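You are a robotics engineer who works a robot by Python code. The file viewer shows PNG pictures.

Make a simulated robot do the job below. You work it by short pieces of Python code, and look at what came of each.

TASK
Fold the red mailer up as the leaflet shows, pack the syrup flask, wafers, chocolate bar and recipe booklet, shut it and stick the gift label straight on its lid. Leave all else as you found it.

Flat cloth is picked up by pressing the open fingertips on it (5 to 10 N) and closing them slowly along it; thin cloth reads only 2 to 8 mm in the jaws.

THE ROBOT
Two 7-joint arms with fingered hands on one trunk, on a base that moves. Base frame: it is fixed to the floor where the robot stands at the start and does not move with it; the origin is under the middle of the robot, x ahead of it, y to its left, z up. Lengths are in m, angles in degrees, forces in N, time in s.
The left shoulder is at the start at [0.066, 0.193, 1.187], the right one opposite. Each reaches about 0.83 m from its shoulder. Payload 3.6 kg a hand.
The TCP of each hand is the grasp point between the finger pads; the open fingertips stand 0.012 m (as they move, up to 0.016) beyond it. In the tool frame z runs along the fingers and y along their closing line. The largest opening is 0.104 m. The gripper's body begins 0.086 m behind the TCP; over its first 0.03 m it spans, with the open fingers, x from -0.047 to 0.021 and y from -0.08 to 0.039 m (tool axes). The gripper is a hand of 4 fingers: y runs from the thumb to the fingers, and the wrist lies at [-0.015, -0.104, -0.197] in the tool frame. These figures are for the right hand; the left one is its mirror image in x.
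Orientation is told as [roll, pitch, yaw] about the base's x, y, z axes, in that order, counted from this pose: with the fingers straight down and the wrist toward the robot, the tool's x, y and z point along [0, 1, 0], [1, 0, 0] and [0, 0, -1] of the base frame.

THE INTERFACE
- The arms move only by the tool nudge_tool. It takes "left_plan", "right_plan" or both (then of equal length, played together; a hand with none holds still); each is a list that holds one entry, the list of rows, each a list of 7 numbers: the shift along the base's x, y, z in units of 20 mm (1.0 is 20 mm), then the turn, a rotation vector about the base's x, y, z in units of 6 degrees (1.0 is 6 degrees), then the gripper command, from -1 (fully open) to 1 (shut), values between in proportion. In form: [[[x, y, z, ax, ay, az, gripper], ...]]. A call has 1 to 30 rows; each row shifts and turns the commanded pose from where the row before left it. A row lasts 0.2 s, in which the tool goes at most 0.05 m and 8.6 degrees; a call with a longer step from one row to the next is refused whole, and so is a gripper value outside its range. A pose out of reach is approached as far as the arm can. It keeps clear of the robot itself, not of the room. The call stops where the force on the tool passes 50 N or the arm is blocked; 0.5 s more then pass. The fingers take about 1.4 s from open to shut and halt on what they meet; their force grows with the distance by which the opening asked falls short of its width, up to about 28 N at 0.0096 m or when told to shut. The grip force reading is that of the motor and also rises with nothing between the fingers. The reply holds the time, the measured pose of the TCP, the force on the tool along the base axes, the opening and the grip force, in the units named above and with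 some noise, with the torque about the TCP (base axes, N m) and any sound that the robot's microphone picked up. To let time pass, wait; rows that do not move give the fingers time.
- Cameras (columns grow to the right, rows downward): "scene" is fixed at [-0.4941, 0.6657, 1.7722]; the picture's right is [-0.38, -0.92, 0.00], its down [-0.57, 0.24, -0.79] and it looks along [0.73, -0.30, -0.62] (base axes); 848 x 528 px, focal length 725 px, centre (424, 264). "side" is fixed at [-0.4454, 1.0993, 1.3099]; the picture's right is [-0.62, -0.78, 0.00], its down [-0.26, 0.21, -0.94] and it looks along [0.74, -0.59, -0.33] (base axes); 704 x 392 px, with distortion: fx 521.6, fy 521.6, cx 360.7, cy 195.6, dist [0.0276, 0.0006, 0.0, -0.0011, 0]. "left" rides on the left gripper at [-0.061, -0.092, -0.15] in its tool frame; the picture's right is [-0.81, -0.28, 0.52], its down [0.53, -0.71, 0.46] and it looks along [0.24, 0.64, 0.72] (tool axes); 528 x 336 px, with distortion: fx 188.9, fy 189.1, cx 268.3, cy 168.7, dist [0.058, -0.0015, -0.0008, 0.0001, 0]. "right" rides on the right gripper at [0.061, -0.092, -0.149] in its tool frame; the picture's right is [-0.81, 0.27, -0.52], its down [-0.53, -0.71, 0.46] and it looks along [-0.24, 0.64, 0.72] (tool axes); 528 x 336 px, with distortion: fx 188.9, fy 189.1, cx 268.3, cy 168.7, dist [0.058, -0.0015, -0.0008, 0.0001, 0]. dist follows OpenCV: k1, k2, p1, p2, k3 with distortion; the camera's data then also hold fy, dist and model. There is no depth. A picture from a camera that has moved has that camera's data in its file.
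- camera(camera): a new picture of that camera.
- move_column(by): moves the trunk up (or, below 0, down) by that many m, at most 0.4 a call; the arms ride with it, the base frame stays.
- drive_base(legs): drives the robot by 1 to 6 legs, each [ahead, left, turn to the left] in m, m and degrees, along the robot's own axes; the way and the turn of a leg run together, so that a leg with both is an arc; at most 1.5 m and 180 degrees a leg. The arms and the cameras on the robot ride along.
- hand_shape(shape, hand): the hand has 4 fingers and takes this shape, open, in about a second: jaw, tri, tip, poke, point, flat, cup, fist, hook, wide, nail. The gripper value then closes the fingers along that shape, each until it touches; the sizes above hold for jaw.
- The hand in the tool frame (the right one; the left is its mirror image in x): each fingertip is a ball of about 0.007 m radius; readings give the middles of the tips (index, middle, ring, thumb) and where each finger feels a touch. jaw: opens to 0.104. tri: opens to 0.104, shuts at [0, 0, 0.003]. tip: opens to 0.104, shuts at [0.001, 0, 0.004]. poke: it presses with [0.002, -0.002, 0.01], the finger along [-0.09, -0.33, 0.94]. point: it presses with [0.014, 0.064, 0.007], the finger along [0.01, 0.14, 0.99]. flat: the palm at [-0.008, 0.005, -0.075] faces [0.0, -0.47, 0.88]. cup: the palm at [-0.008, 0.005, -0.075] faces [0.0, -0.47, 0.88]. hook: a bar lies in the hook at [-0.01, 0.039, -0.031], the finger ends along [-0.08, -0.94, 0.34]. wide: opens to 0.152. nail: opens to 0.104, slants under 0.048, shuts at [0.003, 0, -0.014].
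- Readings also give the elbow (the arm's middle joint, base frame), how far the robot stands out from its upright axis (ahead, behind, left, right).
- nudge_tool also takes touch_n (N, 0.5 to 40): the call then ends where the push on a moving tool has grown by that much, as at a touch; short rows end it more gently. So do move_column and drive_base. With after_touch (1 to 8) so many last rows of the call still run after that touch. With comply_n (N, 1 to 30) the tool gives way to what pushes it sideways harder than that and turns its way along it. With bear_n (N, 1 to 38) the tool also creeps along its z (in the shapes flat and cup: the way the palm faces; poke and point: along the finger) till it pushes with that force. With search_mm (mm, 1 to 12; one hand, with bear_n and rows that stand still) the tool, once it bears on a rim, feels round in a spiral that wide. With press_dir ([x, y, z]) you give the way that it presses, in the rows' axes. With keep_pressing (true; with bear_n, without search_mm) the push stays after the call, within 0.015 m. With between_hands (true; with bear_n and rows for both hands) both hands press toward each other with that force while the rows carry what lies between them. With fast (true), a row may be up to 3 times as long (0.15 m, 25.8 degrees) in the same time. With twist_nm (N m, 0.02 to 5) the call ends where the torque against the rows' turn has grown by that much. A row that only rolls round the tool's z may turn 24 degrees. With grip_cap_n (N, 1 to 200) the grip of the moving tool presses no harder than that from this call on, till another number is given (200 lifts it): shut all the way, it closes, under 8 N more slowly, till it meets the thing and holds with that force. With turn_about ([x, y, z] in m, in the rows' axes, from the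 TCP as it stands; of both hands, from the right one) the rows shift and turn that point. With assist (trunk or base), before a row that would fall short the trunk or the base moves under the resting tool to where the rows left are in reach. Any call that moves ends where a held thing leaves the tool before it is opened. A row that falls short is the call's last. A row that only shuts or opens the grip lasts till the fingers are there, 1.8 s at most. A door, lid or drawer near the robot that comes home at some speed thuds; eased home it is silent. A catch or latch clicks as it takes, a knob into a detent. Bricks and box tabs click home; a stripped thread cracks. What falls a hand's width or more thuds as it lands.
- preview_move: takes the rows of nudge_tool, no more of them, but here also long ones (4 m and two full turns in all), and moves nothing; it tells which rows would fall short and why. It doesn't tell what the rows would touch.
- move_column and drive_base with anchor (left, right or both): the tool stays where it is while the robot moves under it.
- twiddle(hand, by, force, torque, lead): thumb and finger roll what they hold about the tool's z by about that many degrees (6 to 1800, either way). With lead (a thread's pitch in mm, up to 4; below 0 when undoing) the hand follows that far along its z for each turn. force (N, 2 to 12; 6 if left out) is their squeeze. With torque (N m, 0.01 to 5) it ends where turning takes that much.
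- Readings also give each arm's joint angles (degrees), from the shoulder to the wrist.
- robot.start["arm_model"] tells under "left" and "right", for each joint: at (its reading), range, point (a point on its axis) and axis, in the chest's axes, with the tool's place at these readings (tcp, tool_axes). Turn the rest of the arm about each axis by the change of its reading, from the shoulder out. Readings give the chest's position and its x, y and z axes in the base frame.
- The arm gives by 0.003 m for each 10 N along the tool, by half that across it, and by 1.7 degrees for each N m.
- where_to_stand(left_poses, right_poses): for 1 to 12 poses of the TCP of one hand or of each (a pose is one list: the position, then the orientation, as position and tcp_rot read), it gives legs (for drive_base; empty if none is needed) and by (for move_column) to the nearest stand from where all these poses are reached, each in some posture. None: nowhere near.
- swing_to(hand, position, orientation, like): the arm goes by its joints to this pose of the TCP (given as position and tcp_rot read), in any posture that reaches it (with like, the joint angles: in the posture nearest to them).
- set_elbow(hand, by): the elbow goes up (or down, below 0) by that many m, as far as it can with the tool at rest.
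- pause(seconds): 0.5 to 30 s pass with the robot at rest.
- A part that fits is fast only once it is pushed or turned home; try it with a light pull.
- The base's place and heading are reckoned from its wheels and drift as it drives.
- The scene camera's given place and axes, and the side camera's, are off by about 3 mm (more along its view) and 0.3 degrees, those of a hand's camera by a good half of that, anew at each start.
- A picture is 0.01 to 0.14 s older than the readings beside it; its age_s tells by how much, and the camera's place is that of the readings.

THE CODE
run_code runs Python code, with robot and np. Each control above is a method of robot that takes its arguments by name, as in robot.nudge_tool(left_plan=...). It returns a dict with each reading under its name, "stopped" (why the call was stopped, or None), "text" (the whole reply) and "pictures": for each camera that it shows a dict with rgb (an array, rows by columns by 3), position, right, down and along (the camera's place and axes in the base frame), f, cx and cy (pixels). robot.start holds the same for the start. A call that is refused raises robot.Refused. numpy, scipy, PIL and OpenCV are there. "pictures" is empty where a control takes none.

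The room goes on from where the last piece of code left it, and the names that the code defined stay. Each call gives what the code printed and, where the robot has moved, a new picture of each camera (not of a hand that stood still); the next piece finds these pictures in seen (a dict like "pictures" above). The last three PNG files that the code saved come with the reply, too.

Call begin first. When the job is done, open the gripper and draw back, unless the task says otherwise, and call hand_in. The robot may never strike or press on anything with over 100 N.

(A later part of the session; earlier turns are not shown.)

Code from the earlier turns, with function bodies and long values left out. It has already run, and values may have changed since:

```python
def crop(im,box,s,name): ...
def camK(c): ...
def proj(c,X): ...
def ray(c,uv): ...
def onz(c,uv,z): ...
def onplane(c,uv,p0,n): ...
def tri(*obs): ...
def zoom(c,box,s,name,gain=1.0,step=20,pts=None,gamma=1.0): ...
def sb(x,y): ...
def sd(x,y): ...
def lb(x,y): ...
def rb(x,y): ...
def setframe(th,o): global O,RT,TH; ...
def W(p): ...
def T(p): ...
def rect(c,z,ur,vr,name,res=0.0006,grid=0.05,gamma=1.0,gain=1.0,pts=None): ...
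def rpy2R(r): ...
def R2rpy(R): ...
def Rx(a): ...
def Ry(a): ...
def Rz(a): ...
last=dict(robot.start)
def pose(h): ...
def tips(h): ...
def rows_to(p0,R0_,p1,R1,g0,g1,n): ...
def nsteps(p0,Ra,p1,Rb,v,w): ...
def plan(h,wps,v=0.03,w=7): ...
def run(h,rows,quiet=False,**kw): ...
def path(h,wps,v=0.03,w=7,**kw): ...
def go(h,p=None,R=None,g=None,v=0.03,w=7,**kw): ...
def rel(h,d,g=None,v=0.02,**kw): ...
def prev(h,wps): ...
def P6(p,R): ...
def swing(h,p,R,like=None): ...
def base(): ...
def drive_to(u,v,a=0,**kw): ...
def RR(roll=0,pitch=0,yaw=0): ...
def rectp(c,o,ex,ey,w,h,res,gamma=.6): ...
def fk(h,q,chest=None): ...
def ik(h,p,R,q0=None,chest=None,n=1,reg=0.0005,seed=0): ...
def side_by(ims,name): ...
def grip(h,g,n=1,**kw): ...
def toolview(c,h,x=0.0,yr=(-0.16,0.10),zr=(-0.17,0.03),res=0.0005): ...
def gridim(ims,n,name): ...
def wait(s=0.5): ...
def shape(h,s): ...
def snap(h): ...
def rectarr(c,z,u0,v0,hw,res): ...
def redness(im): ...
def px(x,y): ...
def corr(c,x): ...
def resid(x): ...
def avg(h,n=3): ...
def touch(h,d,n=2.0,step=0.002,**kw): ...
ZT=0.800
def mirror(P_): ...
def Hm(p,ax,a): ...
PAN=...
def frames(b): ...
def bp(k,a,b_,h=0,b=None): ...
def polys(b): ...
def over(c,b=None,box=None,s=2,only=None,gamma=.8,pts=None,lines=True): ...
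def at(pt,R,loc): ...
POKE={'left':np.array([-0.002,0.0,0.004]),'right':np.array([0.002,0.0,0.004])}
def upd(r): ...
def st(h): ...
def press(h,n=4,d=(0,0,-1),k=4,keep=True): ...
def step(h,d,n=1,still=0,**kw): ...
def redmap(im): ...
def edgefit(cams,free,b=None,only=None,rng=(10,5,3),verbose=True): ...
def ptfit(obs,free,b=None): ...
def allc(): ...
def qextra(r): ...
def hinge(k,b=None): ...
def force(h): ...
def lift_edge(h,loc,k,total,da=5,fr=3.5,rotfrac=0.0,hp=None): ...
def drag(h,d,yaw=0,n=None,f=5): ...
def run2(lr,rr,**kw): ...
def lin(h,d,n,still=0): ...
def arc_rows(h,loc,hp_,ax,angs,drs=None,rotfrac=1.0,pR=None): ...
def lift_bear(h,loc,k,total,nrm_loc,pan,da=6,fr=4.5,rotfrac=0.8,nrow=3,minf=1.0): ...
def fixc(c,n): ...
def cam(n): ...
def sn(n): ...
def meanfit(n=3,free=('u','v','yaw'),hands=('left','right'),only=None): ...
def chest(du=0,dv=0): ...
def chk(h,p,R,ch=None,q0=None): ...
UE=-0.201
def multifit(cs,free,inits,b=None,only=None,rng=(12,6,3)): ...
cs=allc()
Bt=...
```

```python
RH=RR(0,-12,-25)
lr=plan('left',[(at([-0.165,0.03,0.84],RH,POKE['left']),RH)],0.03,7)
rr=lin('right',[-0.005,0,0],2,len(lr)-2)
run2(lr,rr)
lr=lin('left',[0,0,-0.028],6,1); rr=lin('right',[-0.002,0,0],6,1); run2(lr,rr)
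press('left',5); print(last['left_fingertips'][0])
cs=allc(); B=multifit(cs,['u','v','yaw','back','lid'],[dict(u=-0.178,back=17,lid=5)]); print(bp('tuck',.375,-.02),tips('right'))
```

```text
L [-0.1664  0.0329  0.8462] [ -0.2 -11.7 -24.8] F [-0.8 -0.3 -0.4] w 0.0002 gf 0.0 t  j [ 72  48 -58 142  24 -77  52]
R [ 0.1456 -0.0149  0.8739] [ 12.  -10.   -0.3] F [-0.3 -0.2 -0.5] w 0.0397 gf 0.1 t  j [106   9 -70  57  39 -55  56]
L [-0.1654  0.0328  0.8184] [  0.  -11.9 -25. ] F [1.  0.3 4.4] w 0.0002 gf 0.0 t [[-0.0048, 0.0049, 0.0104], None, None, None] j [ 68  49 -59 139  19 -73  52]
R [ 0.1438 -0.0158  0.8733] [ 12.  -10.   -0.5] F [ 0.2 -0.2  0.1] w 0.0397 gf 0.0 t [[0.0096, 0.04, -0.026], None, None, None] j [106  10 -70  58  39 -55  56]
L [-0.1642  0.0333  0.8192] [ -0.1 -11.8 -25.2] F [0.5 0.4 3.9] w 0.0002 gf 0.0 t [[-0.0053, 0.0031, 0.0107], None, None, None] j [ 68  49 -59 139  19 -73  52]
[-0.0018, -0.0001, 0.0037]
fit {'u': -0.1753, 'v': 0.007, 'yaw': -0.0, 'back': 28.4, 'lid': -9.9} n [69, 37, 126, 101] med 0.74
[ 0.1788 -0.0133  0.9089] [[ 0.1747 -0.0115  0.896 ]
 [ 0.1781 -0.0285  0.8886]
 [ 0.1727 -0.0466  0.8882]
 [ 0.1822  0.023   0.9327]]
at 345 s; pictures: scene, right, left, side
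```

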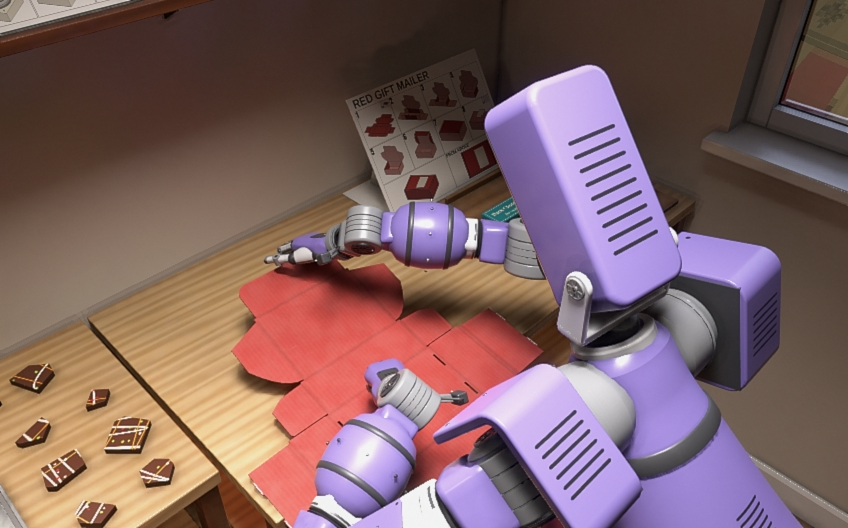

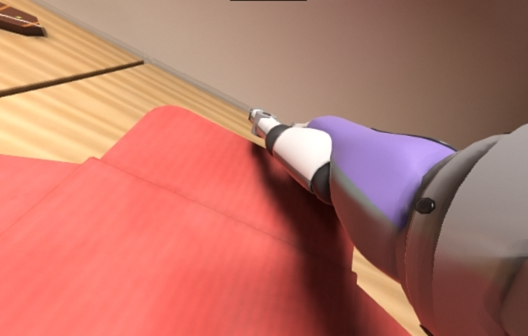

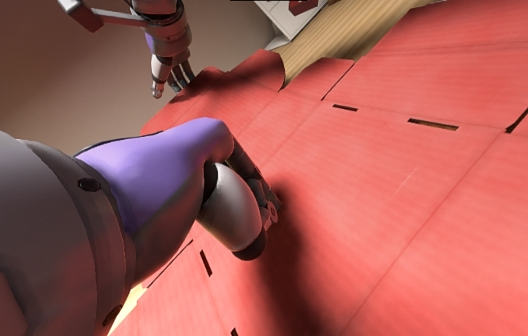

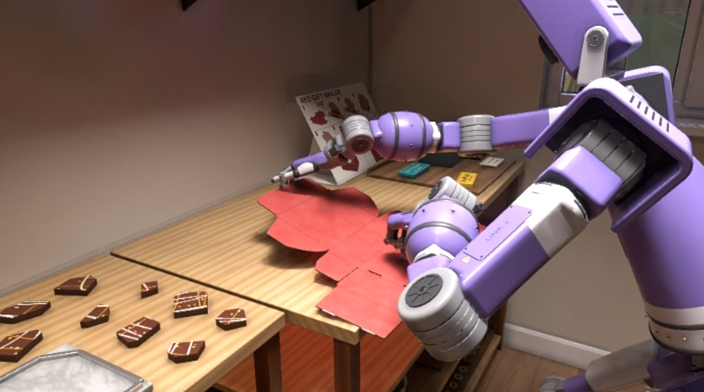

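```python
B=multifit(cs,['u','v','yaw','pitch','dz','back','lid','tuck'],[dict(u=-0.178,back=10,lid=3,pitch=-8,dz=0.004)])
run('left',lin('left',[0.03,0,0],6,4),bear_n=6,press_dir=[0,0,-1],keep_pressing=True); print(last['left_fingertips'][0])
wait(1.0); st('left'); st('right')
cs=allc(); B=multifit(cs,['u','v','yaw','pitch','dz','back','lid','tuck'],[dict(u=-0.178,back=16,lid=5,pitch=0,dz=0.0)]); print(bp('tuck',.375,-.02),tips('right'))
over(cs[0],s=2.5).save('a.png')
```

```text
fit {'u': -0.1819, 'v': 0.0092, 'yaw': -0.4, 'pitch': -9.1, 'dz': 0.0041, 'back': 4.8, 'lid': 5.6, 'tuck': -0.6} n [84, 36, 129, 105] med 0.60
L [-0.1353  0.0334  0.8139] [ -0.1 -12.  -24.9] F [-1.5 -0.5  3.7] w 0.0002 gf 0.1 t [[-0.0048, 0.0045, 0.0107], None, None, None] j [ 69  47 -59 133  21 -70  50]
[-0.0025, 0.0023, 0.0029]
L [-0.1347  0.0327  0.814 ] [ -0.1 -12.  -24.9] F [-0.8 -1.   4.8] w 0.0002 gf 0.1 t [[-0.005, 0.0041, 0.0109], None, None, None] j [ 69  47 -59 133  21 -70  49]
R [ 0.1435 -0.0159  0.8733] [ 12.  -10.   -0.5] F [ 0.2 -0.1 -0.9] w 0.0397 gf 0.0 t [[0.0105, 0.0369, -0.0237], None, None, None] j [106  10 -70  58  39 -55  56]
fit {'u': -0.1801, 'v': 0.0093, 'yaw': -0.6, 'pitch': 3.3, 'dz': 0.0049, 'back': 18.2, 'lid': 6.9, 'tuck': 1.7} n [79, 40, 138, 108] med 0.55
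[ 0.1753 -0.0142  0.9062] [[ 0.1725 -0.0108  0.8964]
 [ 0.1779 -0.0286  0.8884]
 [ 0.1726 -0.0468  0.888 ]
 [ 0.182   0.0229  0.9325]]
at 349 s; pictures: scene, left, side, a.png
```

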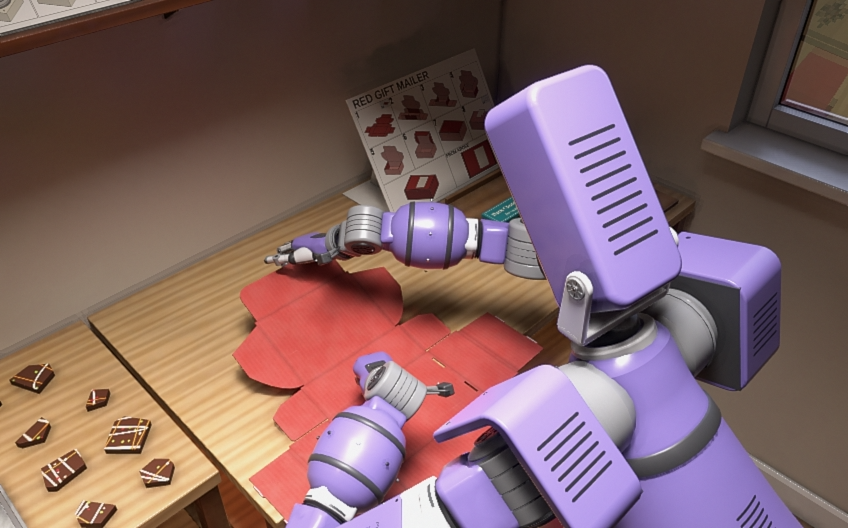

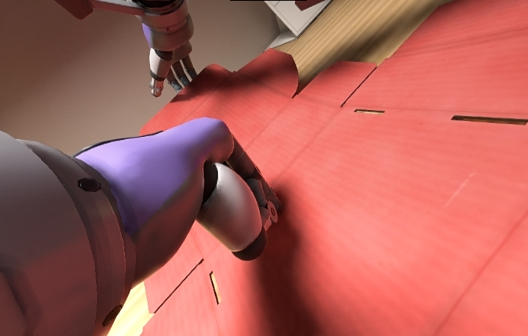

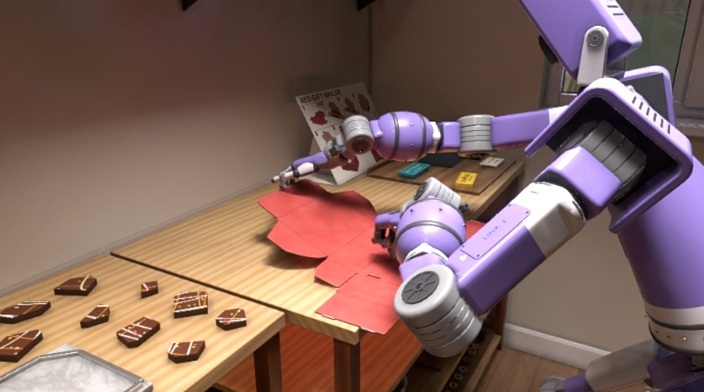

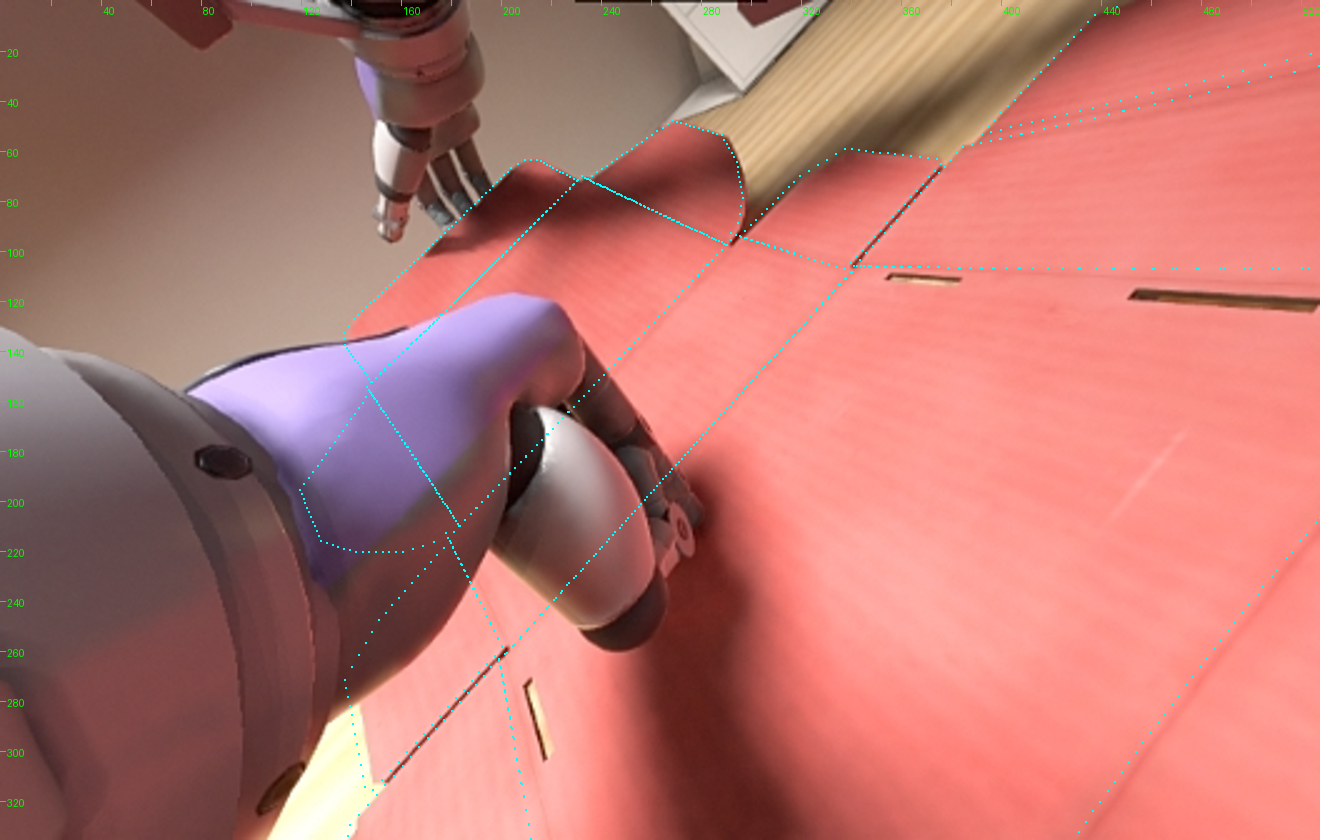

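```python
B.update(pitch=0,dz=0); B=edgefit(cs[1:],['u','v','yaw','back','lid','tuck'])
IT=np.array([0.009,0.033,-0.017]); hp_,ax=hinge('back')
p,R=pose('right'); r=p+R@IT-hp_; print(np.hypot(r[0],r[2]))
angs=np.arange(2.5,50.1,2.5); drs=-np.minimum(0.006,0.002*np.arange(1,len(angs)+1))
rows=arc_rows('right',IT,hp_,ax,angs,drs,0.5)
run('right',rows[:10]+[[0,0,0,0,0,0,-1]]*3); st('left')
run('right',rows[10:]+[[0,0,0,0,0,0,-1]]*3); st('left')
cs=allc(); B=multifit(cs,['u','v','yaw','back','lid','tuck'],[dict(back=62,lid=10,tuck=3)]); print(bp('tuck',.375,-.02),tips('right'))
side_by([over(cs[2],box=(200,180,560,500),s=2.2),over(cs[3],box=(240,60,540,360),s=2.4)],'a.png')
```

```text
fit {'u': -0.1797, 'v': 0.0085, 'yaw': -0.3, 'back': 15.0, 'lid': 7.5, 'tuck': 0.4} n [40, 137, 105] med 0.51
0.29243814135774393
R [ 0.0792 -0.0143  0.9723] [ 12.  -22.4  -0.5] F [ 0.2 -0.3 -1.1] w 0.0397 gf 0.0 t [[0.0104, 0.0302, -0.0199], None, None, None] j [107  22 -69  93  26 -70  71]
L [-0.1351  0.0329  0.8125] [  0.1 -12.3 -24.9] F [-0.3 -0.2  5. ] w 0.0002 gf 0.1 t [[-0.0029, 0.0048, 0.0118], None, None, None] j [ 69  47 -59 133  21 -70  49]
R [-0.0176 -0.0152  1.0344] [ 11.9 -34.6  -0.5] F [ 1.  -0.2 -0.2] w 0.0397 gf 0.1 t [[0.0087, 0.0289, -0.0211], None, None, None] j [109  27 -70 121  15 -88  81]
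L [-0.1356  0.0327  0.813 ] [  0.  -12.3 -24.9] F [ 0.5 -0.3  6.8] w 0.0002 gf 0.1 t [[-0.0051, 0.0053, 0.0114], None, None, None] j [ 69  47 -59 133  21 -70  49]
fit {'u': -0.1826, 'v': 0.0085, 'yaw': -0.7, 'back': 55.6, 'lid': 18.8, 'tuck': 4.5} n [41, 49, 130, 117] med 0.63
[-0.0088 -0.0137  1.0799] [[-0.0012 -0.0112  1.0684]
 [ 0.0074 -0.0278  1.0625]
 [ 0.0027 -0.0459  1.06  ]
 [-0.0071  0.0239  1.1041]]
at 355 s; pictures: scene, right, side, a.png
```

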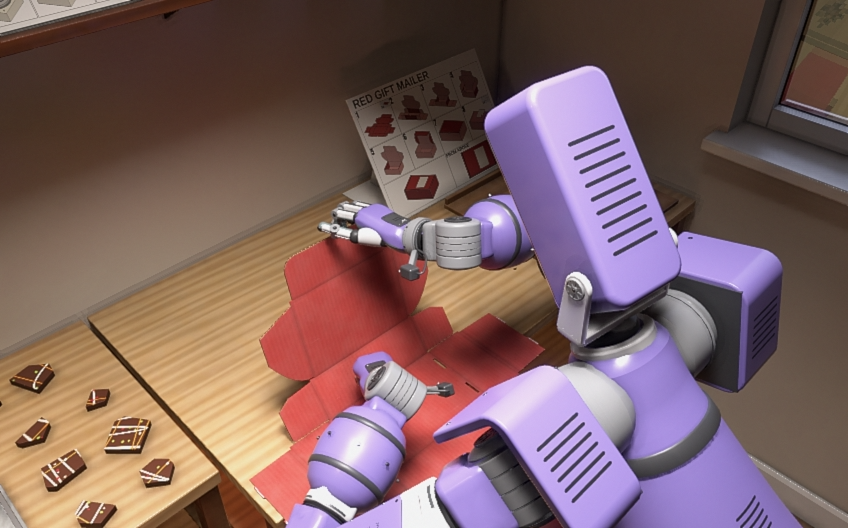

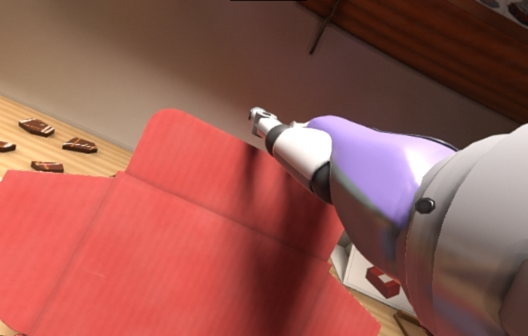

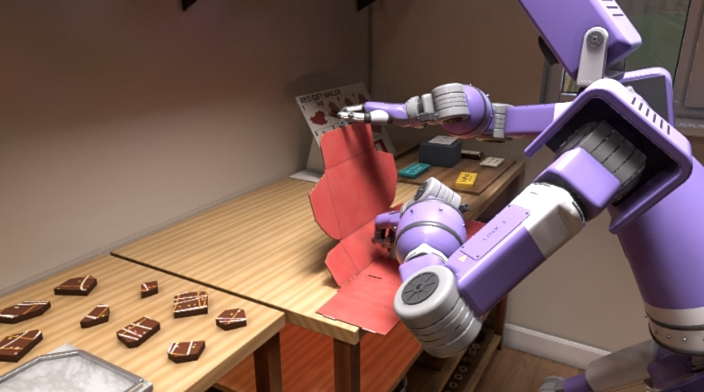

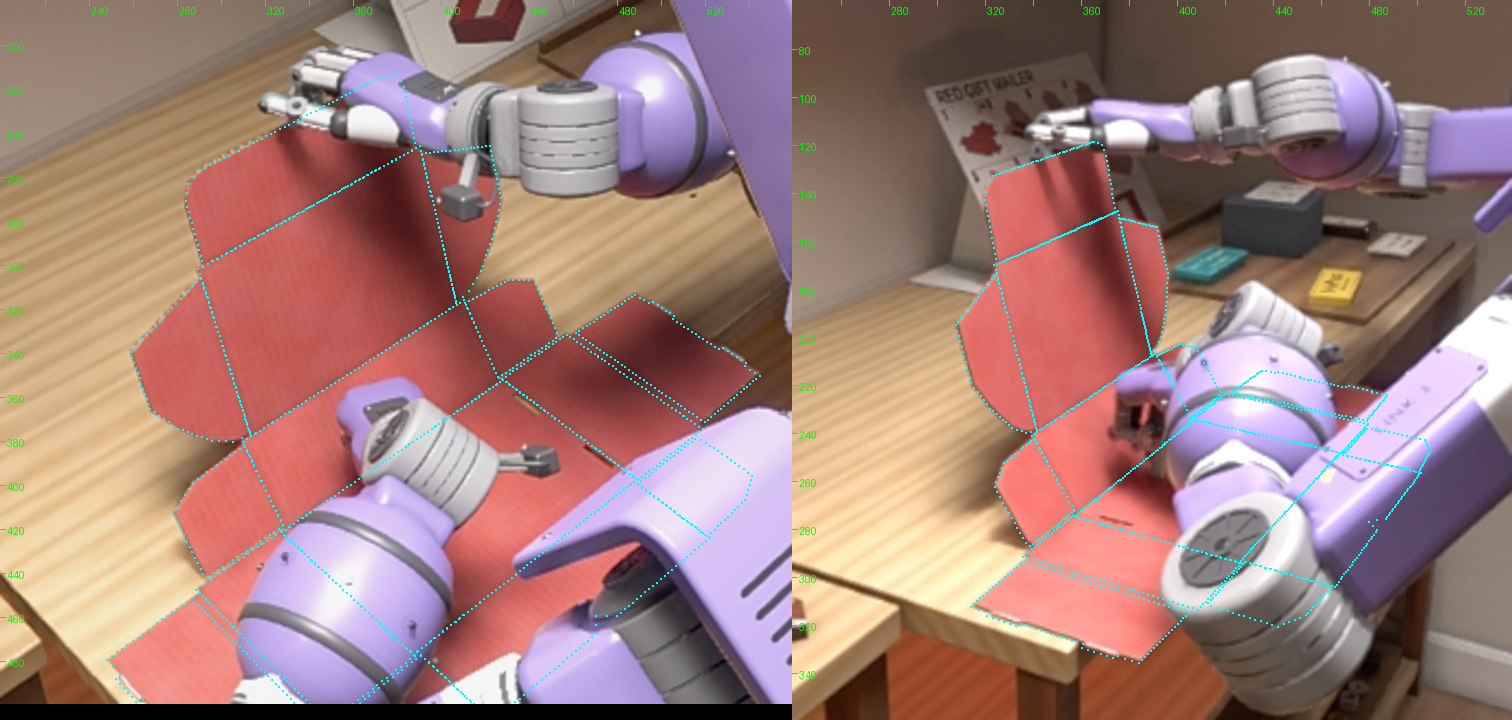

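```python
hp_,ax=hinge('back')
for k in range(4):
    angs=-np.arange(2.5,10.1,2.5); rows=arc_rows('right',IT,hp_,ax,angs,0.0004*np.arange(1,5),0.5)
    run('right',rows+[[0,0,0,0,0,0,-1]]*4)
    cs=allc(); B=multifit(cs[1:],['u','v','yaw','back','lid','tuck'],[dict(back=B['back']-4,lid=B['lid']-4)]); print(bp('tuck',.375,-.02),tips('right')[0])
```

```text
R [ 0.0255 -0.0155  1.0171] [ 12.  -29.9  -0.3] F [ 0.5  0.1 -0.4] w 0.0397 gf 0.1 t [[0.0096, 0.0295, -0.0215], None, None, None] j [109  26 -69 110  20 -80  77]
fit {'u': -0.1818, 'v': 0.0088, 'yaw': -0.6, 'back': 49.5, 'lid': 14.0, 'tuck': 2.4} n [49, 133, 101] med 0.48
[ 0.0405 -0.0135  1.0597] [ 0.0452 -0.0114  1.0482]
R [ 0.064  -0.0158  0.989 ] [ 12.3 -25.   -0.4] F [ 0.4  0.1 -0.5] w 0.0397 gf 0.1 t [[0.0086, 0.0298, -0.0211], None, None, None] j [108  23 -70  98  24 -73  74]
fit {'u': -0.1822, 'v': 0.0094, 'yaw': -0.5, 'back': 42.6, 'lid': 10.3, 'tuck': -1.7} n [44, 140, 101] med 0.62
[ 0.0861 -0.013   1.0291] [ 0.0883 -0.0119  1.0191]
R [ 0.0981 -0.0154  0.9562] [ 12.  -20.   -0.2] F [0.4 0.3 0. ] w 0.0397 gf 0.2 t  j [107  20 -70  86  29 -67  68]
fit {'u': -0.1818, 'v': 0.0092, 'yaw': -0.5, 'back': 36.1, 'lid': 5.9, 'tuck': -0.3} n [41, 142, 92] med 0.48
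[ 0.1214 -0.0131  0.9951] [ 0.1235 -0.0112  0.985 ]
R [ 0.1255 -0.0152  0.9155] [ 12.1 -15.1  -0.2] F [ 0.1  0.1 -0.2] w 0.0397 gf 0.1 t  j [107  15 -71  72  34 -60  63]
fit {'u': -0.182, 'v': 0.0085, 'yaw': -0.5, 'back': 28.3, 'lid': 2.5, 'tuck': -0.0} n [39, 144, 104] med 0.49
[ 0.1523 -0.0141  0.9516] [ 0.1533 -0.011   0.942 ]
at 362 s; pictures: scene, right, side
```

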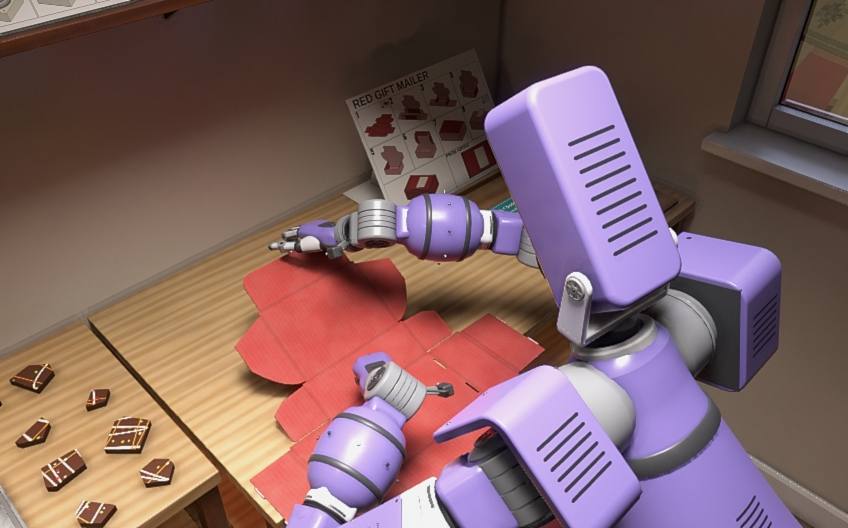

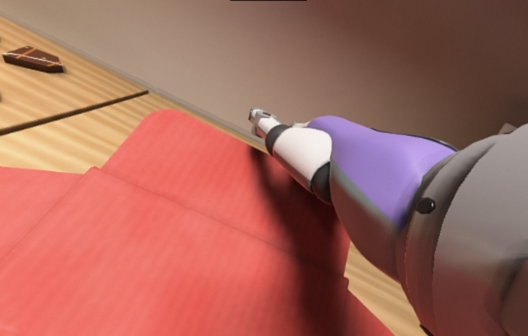

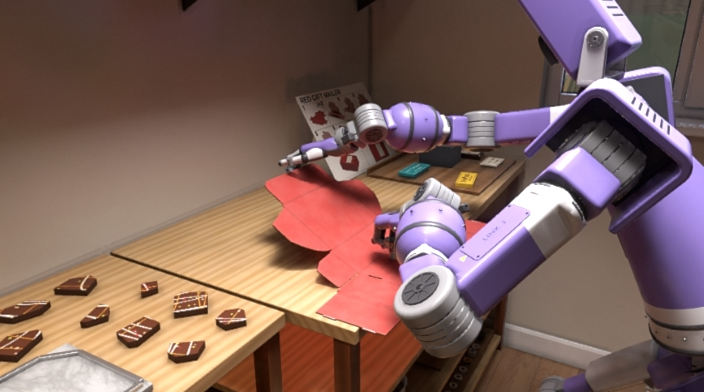

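```python
RH=RR(0,-22,-25); p,R=pose('left'); c=p+R@POKE['left']
chk('left',at(c+[-0.008,0,0],RH,POKE['left']),RH)
run('left',plan('left',[(at(c+[-0.008,0,0],RH,POKE['left']),RH)],0.003,2)+lin('left',[0,0,0],1,2),bear_n=7,press_dir=[0,0,-1],keep_pressing=True); print(last['left_fingertips'][0])
hp_,ax=hinge('back')
angs=np.arange(2.5,57.6,2.5); rows=arc_rows('right',IT,hp_,ax,angs,-0.007*angs/57.5,0.35)
run('right',rows+[[0,0,0,0,0,0,-1]]*4); st('left')
cs=allc(); B=multifit(cs[1:],['u','v','yaw','back','lid','tuck'],[dict(back=70,lid=20,tuck=4)]); print(bp('tuck',.375,-.02),tips('right')[0])
side_by([over(cs[2],box=(200,180,560,500),s=2.2),over(cs[3],box=(240,60,540,360),s=2.4)],'a.png')
```

```text
left [-0.1435  0.0332  0.8118] [  0. -22. -25.] err 0.000 [ 55.  48. -52. 137.   7. -61.  49.] marg 7 elb [-0.42  0.37  0.9 ]
L [-0.1428  0.0331  0.8104] [ -0.1 -21.9 -25.1] F [1.3 0.9 5.6] w 0.0002 gf 0.1 t [[-0.0029, 0.004, 0.0102], None, None, None] j [ 60  50 -58 137   5 -61  54]
[-0.002, 0.003, 0.0034]
R [-0.1017 -0.0133  1.0551] [ 12.3 -34.8  -0.4] F [ 0.7 -0.1  0.3] w 0.0397 gf 0.1 t [[0.0087, 0.0279, -0.0192], None, None, None] j [ 112   26  -70  137   18 -105   86]
L [-0.1433  0.0327  0.8105] [ -0.2 -21.9 -25.1] F [1.1 1.  7.1] w 0.0002 gf 0.0 t [[-0.0035, 0.0036, 0.01], None, None, None] j [ 60  50 -58 136   5 -60  54]
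fit {'u': -0.1824, 'v': 0.0084, 'yaw': -0.6, 'back': 74.2, 'lid': 18.5, 'tuck': 2.1} n [80, 141, 129] med 0.51
[-0.0981 -0.0126  1.0969] [-0.0841 -0.0085  1.0884]
at 370 s; pictures: scene, right, left, side, a.png
```

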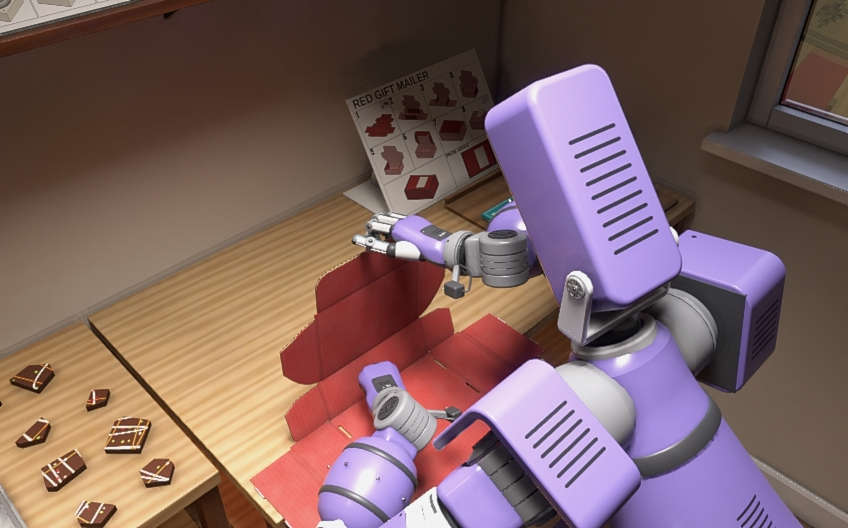

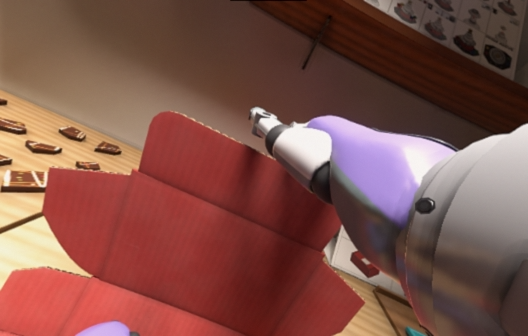

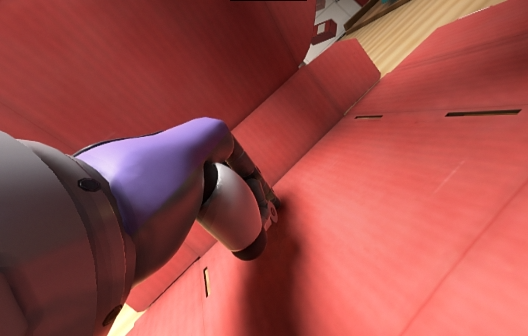

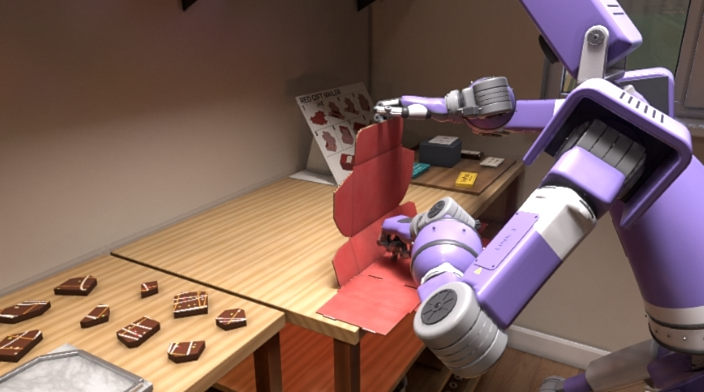

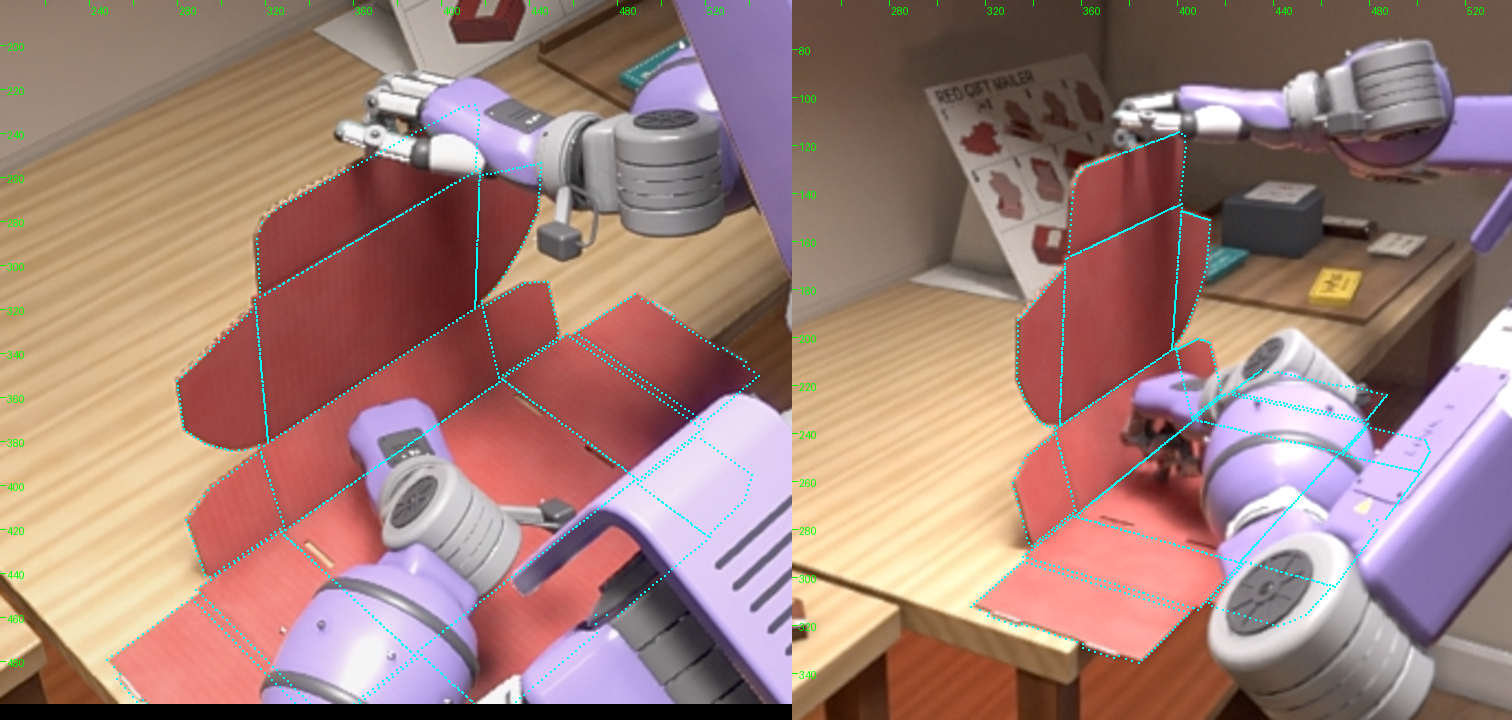

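```python
hp_,ax=hinge('back')
angs=np.arange(2,8.1,2); run('right',arc_rows('right',IT,hp_,ax,angs,None,0.0)+[[0,0,0,0,0,0,-1]]*4)
B=multifit(allc()[1:],['u','v','yaw','back','lid','tuck'],[dict(back=82)])
angs=-np.arange(3,54.1,3); run('right',arc_rows('right',IT,hp_,ax,angs,0.007*angs/-54,0.25)+[[0,0,0,0,0,0,-1]]*4)
cs=allc(); B=multifit(cs[1:],['u','v','yaw','back','lid','tuck'],[dict(back=a,lid=2,tuck=0) for a in(60,50)]); print(bp('tuck',.375,-.02),tips('right')[0])
```

```text
R [-0.1434 -0.0152  1.0546] [ 12.3 -34.8  -0.4] F [ 0.9 -0.1 -0.1] w 0.0397 gf 0.1 t [[0.0093, 0.0271, -0.0189], None, None, None] j [ 113   23  -71  143   19 -114   90]
fit {'u': -0.1825, 'v': 0.0079, 'yaw': -0.5, 'back': 82.3, 'lid': 18.0, 'tuck': 2.9} n [104, 142, 126] med 0.49
R [ 0.0957 -0.0166  0.9634] [ 12.1 -21.6  -0.2] F [ 0.1  0.  -0.1] w 0.0397 gf 0.0 t  j [108  21 -70  88  28 -67  70]
fit {'u': -0.1822, 'v': 0.0087, 'yaw': -0.5, 'back': 45.5, 'lid': 2.6, 'tuck': 1.4} n [30, 145, 105] med 0.53
fit {'u': -0.1822, 'v': 0.0088, 'yaw': -0.5, 'back': 45.6, 'lid': 2.4, 'tuck': 1.6} n [30, 145, 106] med 0.53
[ 0.0945 -0.0138  1.0227] [ 0.119  -0.0124  0.9918]
at 376 s; pictures: scene, right, side
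```

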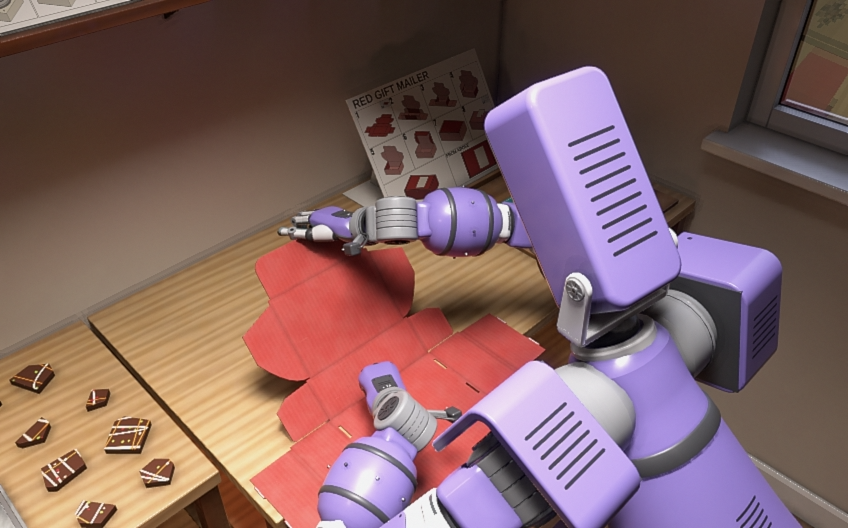

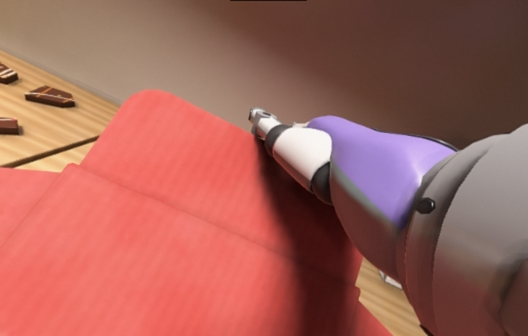

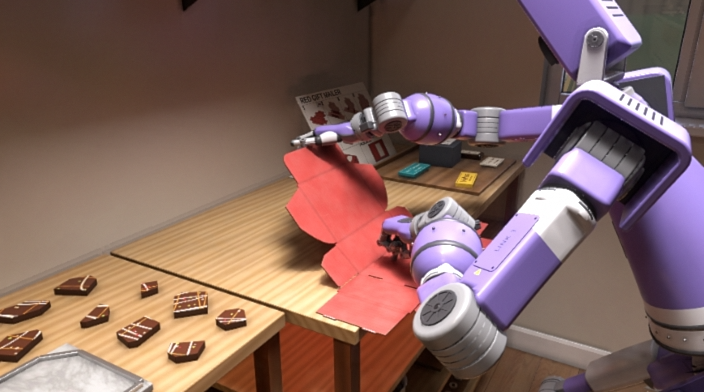

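```python
path('right',[(pose('right')[0]+[0.018,0,0.02],None),(pose('right')[0]+[0.018,0,0.08],None)],v=0.01)
wait(1.0)
cs=allc(); B=multifit(cs[1:],['u','v','yaw','back','lid','tuck'],[dict(back=a,lid=2,tuck=0) for a in(56,48)]); print(bp('tuck',.375,-.02),tips('right')[0])
```

```text
R [ 0.1142 -0.0155  1.0432] [ 12.1 -21.6  -0.2] F [-0.3 -0.7 -0.2] w 0.0397 gf 0.0 t  j [116  17 -66  80  36 -69  63]
fit {'u': -0.1825, 'v': 0.0088, 'yaw': -0.6, 'back': 47.0, 'lid': -0.7, 'tuck': 7.3} n [39, 166, 112] med 0.48
fit {'u': -0.1824, 'v': 0.0087, 'yaw': -0.6, 'back': 47.0, 'lid': -0.8, 'tuck': 7.7} n [40, 166, 113] med 0.48
[ 0.092  -0.0141  1.0242] [ 0.1375 -0.0116  1.0716]
at 379 s; pictures: scene, right, side
```

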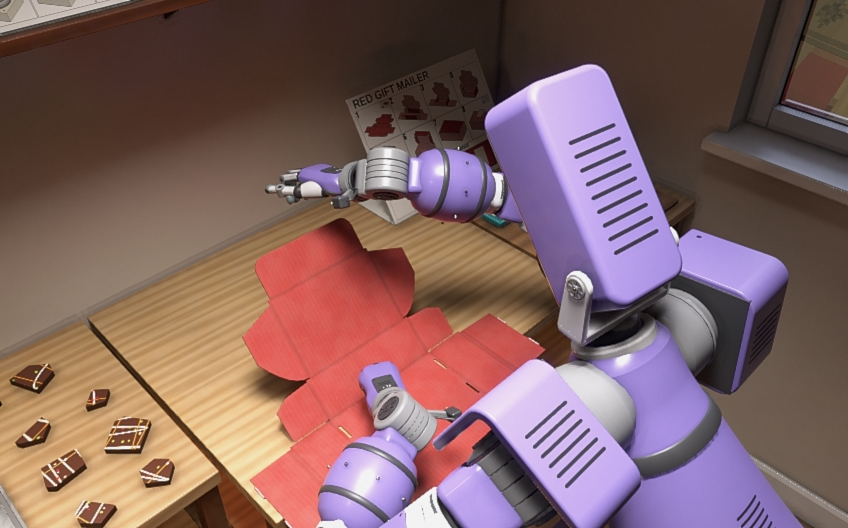

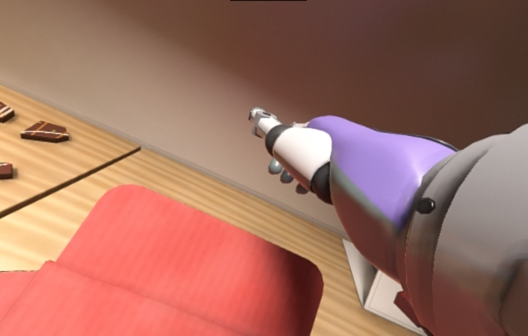

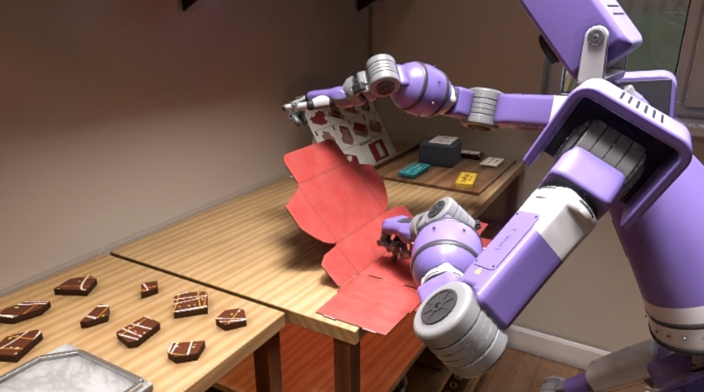

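```python
B.update(tuck=2,lid=0.5)
go('right',[0.05,-0.28,1.05],RR(0,-20,40),quiet=True)
step('left',[0,0,0.004],2); p,R=pose('left'); c=p+R@POKE['left']; print(c)
path('left',[(at([c[0],0.008,0.8125],R,POKE['left']),R),(at([-0.016,0.008,0.8125],R,POKE['left']),R)],v=0.008)
step('left',[-0.02,0,0.01],3)
B['u']=-0.085; cs=allc(); B=edgefit(cs[1:],['u','v','yaw','back','lid'])
# capsule model (right hand, tool frame)
BODY=[((0.004,0.030,-0.081),(-0.030,0.027,-0.081),0.012),((0.004,0.03,-0.081),(0.0,-0.04,-0.122),0.014),((-0.03,0.027,-0.081),(-0.028,-0.04,-0.122),0.014),
      ((-0.013,-0.04,-0.120),(-0.015,-0.07,-0.152),0.031),((-0.015,-0.07,-0.152),(-0.015,-0.104,-0.197),0.036),((-0.035,-0.104,-0.197),(0.005,-0.104,-0.197),0.043),
      ((0.061,-0.095,-0.152),(0.061,-0.095,-0.152),0.017),((0.061,-0.095,-0.155),(0.01,-0.07,-0.155),0.008)]
def chain(pts,rs): return [(a,b,r) for a,b,r in zip(pts[:-1],pts[1:],rs)]
MI,MM,MR,TB=(0.006,0.033,-0.077),(-0.011,0.033,-0.077),(-0.028,0.030,-0.079),(0.003,-0.03,-0.088)
CURL=chain([MM,(-0.011,0.027,-0.034),(-0.010,0.0,-0.034),(-0.009,-0.004,-0.047)],[.008]*3)+chain([MR,(-0.028,0.02,-0.038),(-0.026,-0.004,-0.04),(-0.025,-0.007,-0.055)],[.008]*3)
def caps(shp,g=-1):
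    t=0.007+0.052*(1-g)/2
    def fing(M,x,z=0.004): return chain([M,(x,0.022+0.52*t+0.004,-0.033),(x,0.006+0.85*t+0.002,-0.010),(x,t,z)],[.008,.0075,.007])
    th=chain([TB,(0,-0.035-0.3*t,-0.058),(0,-0.014-0.78*t,-0.018),(0,-t,0.003)],[.015,.009,.0075])
    if shp=='point': f=chain([MI,(0.011,0.050,-0.030),(0.014,0.061,0.001)],[.008,.007])+chain([(0.008,-0.025,-0.09),(0.012,-0.018,-0.052),(0.017,0.011,-0.030),(0.018,0.031,-0.027)],[.015,.009,.008])+CURL
    elif shp=='poke': f=chain([MI,(0.004,0.02,-0.03),(0.003,0.008,-0.008),(0.002,0.0,0.004)],[.008,.008,.007])+chain([TB,(0.006,-0.038,-0.052),(0.008,-0.024,-0.026),(0.006,-0.003,-0.041)],[.015,.009,.008])+CURL
    elif shp=='jaw': f=fing(MI,0.006)+fing(MM,-0.011)+fing(MR,-0.028,0.0)+th
    elif shp=='tip': f=fing(MI,0.001)+CURL+th
    elif shp=='nail': f=chain([MI,(0.002,0.04+0.75*(t-0.007),-0.038),(0.001,t+0.020,-0.017),(0.001,t,-0.014)],[.008,.0075,.0075])+chain([TB,(0,-0.045,-0.058),(0,-t-0.02,-0.02),(0.001,-t,-0.015)],[.015,.009,.008])+CURL
    elif shp=='hook': f=sum([chain([M,(x,0.064,-0.04),(x,0.054,-0.018),(x,0.034,-0.014)],[.008]*3) for M,x in((MI,.008),(MM,-.011),(MR,-.028))],[])+chain([(0.015,-0.03,-0.095),(0.03,0.005,-0.068),(0.049,0.048,-0.041)],[.014,.009])
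    return f+BODY
def spheres(h,shp,g=-1):
    o=[]
    for i,(a,b,r) in enumerate(caps(shp,g)):
        a,b=np.array(a,float),np.array(b,float); n=max(2,int(np.linalg.norm(a-b)/(0.6*r))+1)
        for p in np.linspace(a,b,n): o.append([*p,r])
    o=np.array(o)
    if h=='left': o[:,0]*=-1
    return o
def polydist(X,k,M):
    L=(X-M[:3,3])@M[:3,:3]; Pn=np.array(PAN[k][3]); a=Pn; b=np.roll(Pn,-1,0); ab=b-a
    t=np.clip(((L[:,None,:2]-a)*ab).sum(2)/(ab*ab).sum(1),0,1); d2=np.linalg.norm(L[:,None,:2]-(a+t[...,None]*ab),axis=2).min(1)
    x,y=L[:,0:1],L[:,1:2]; ins=(((a[:,1]>y)!=(b[:,1]>y))&(x<(b[:,0]-a[:,0])*(y-a[:,1])/(b[:,1]-a[:,1]+1e-12)+a[:,0])).sum(1)%2==1
    return np.where(ins,np.abs(L[:,2]),np.hypot(d2,L[:,2]))
def world_sph(h,p,R,shp,g=-1,q=None):
    s=spheres(h,shp,g); X=np.array(p)+s[:,:3]@R.T; r=s[:,3]; loc=s[:,:3]
    if q is not None:
        pts=fk(h,q)[2]; w,e=pts[5],pts[3]; d=(e-w)/np.linalg.norm(e-w)
        ex=[(w+d*0.04,.045),(w+d*0.08,.06),(w+d*0.12,.065),(w+d*0.16,.055),(w+d*0.2,.045),(e,.065)]
        X=np.vstack([X,[a for a,_ in ex]]); r=np.r_[r,[b for _,b in ex]]; loc=np.vstack([loc,np.full((6,3),9.)])
    return X,r,loc
def clear(h,p,R,shp,g=-1,b=None,q=None,thr=0.012,show=True):
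    X,r,loc=world_sph(h,p,R,shp,g,q); out={}
    for k,M in frames(B if b is None else b).items():
        d=polydist(X,k,M)-r-0.001; i=d.argmin(); out[k]=(d[i],loc[i])
    dz=X[:,2]-ZT; du=UE-X[:,0]; d=np.where(du<0,dz,np.where(dz<0,du,np.hypot(du,dz)))-r; i=d.argmin(); out['table']=(d[i],loc[i])
    if show: print('    ',' '.join('%s:%d@(%d,%d,%d)'%(k,v[0]*1000,*(v[1]*1000)) for k,v in sorted(out.items(),key=lambda t:t[1][0]) if v[0]<thr))
    return out
def hh(a,b_):
    (X,r,l),(Y,s,m)=a,b_; D=np.linalg.norm(X[:,None]-Y[None],axis=2)-r[:,None]-s[None]; i,j=np.unravel_index(D.argmin(),D.shape); return round(D[i,j],3),l[i],m[j]
PT={'right':np.array([0.014,0.061,0.001]),'left':np.array([-0.014,0.061,0.001])}
q=None
for th in(47,60,75,90,105,125):
    b=dict(B,back=th); c=bp('back',0.140,-0.085,-0.008,b)
    R=Ry(max(90-th,0)*0.9+min(90-th,0)*0.3)@RR(0,-30,97); p=at(c,R,PT['right']); q=chk('right',p,R,q0=q); clear('right',p,R,'point',b=b,q=q)
```

```text
L [-0.1441  0.0358  0.8115] [  0.2 -21.6 -25.1] F [1.  0.1 1.3] w 0.0002 gf 0.0 t [[-0.0021, 0.0016, 0.0087], None, None, None] j [ 60  50 -58 137   6 -61  54]
[-0.1436  0.0333  0.8078]
L [-0.0164  0.0074  0.8163] [  0.1 -21.5 -25.2] F [0.  0.3 0.3] w 0.0002 gf 0.1 t [[-0.0037, 0.0024, 0.0111], None, None, None] j [ 75  37 -58 111  19 -54  43]
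L [-0.0362  0.009   0.8252] [  0.  -21.7 -25.1] F [-0.3 -0.6  0.1] w 0.0002 gf 0.0 t  j [ 75  39 -58 116  18 -57  46]
fit {'u': -0.0768, 'v': 0.0071, 'yaw': -4.5, 'back': 36.0, 'lid': 13.5} n [26, 59, 50] med 1.51
right [ 0.0392 -0.1387  0.8068] [ 44. -27.  75.] err 0.443 [101.  14. -52.  11. 122. -87. -75.] marg 9 elb [-0.23 -0.28  1.01]
     back:0@(14,61,1) ebR:1@(18,31,-27) lid:3@(12,56,-12) dustR:5@(18,31,-27) table:6@(-26,-4,-40)
right [ 0.036  -0.1379  0.8171] [ 31. -30.  81.] err 0.323 [102.  14. -50.  11. 117. -90. -84.] marg 9 elb [-0.22 -0.28  1.02]
     back:0@(14,61,1) ebR:2@(18,31,-27) lid:3@(12,56,-12) dustR:5@(18,31,-27)
right [ 0.0297 -0.1367  0.8275] [ 16. -31.  89.] err 0.170 [103.  13. -46.  11. 113. -93. -94.] marg 9 elb [-0.22 -0.28  1.02]
     back:0@(14,61,1) ebR:2@(18,31,-27) lid:4@(12,56,-12) dustR:6@(11,53,-21)
right [ 0.021  -0.1355  0.8357] [ -0. -30.  97.] err 0.007 [ 103.   13.  -35.   13.  103.  -97. -103.] marg 11 elb [-0.22 -0.28  1.02]
     back:0@(14,61,1) ebR:3@(18,31,-27) lid:4@(12,56,-12) dustR:6@(11,53,-21)
right [ 0.0065 -0.1342  0.8373] [ -5. -29. 100.] err 0.000 [ 92.  23. -41.  43. 113. -89. -94.] marg 26 elb [-0.25 -0.33  0.98]
     back:0@(14,61,1) ebR:4@(18,31,-27) lid:6@(13,57,-7) dustR:9@(11,53,-21)
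right [-0.0119 -0.1325  0.8329] [-12. -28. 103.] err 0.000 [ 84.  29. -39.  59. 112. -82. -92.] marg 32 elb [-0.28 -0.36  0.95]
     back:0@(14,61,1) ebR:6@(18,31,-27) lid:7@(13,59,-3) dustR:11@(18,31,-27)
at 388 s; pictures: scene, right, left, side
```

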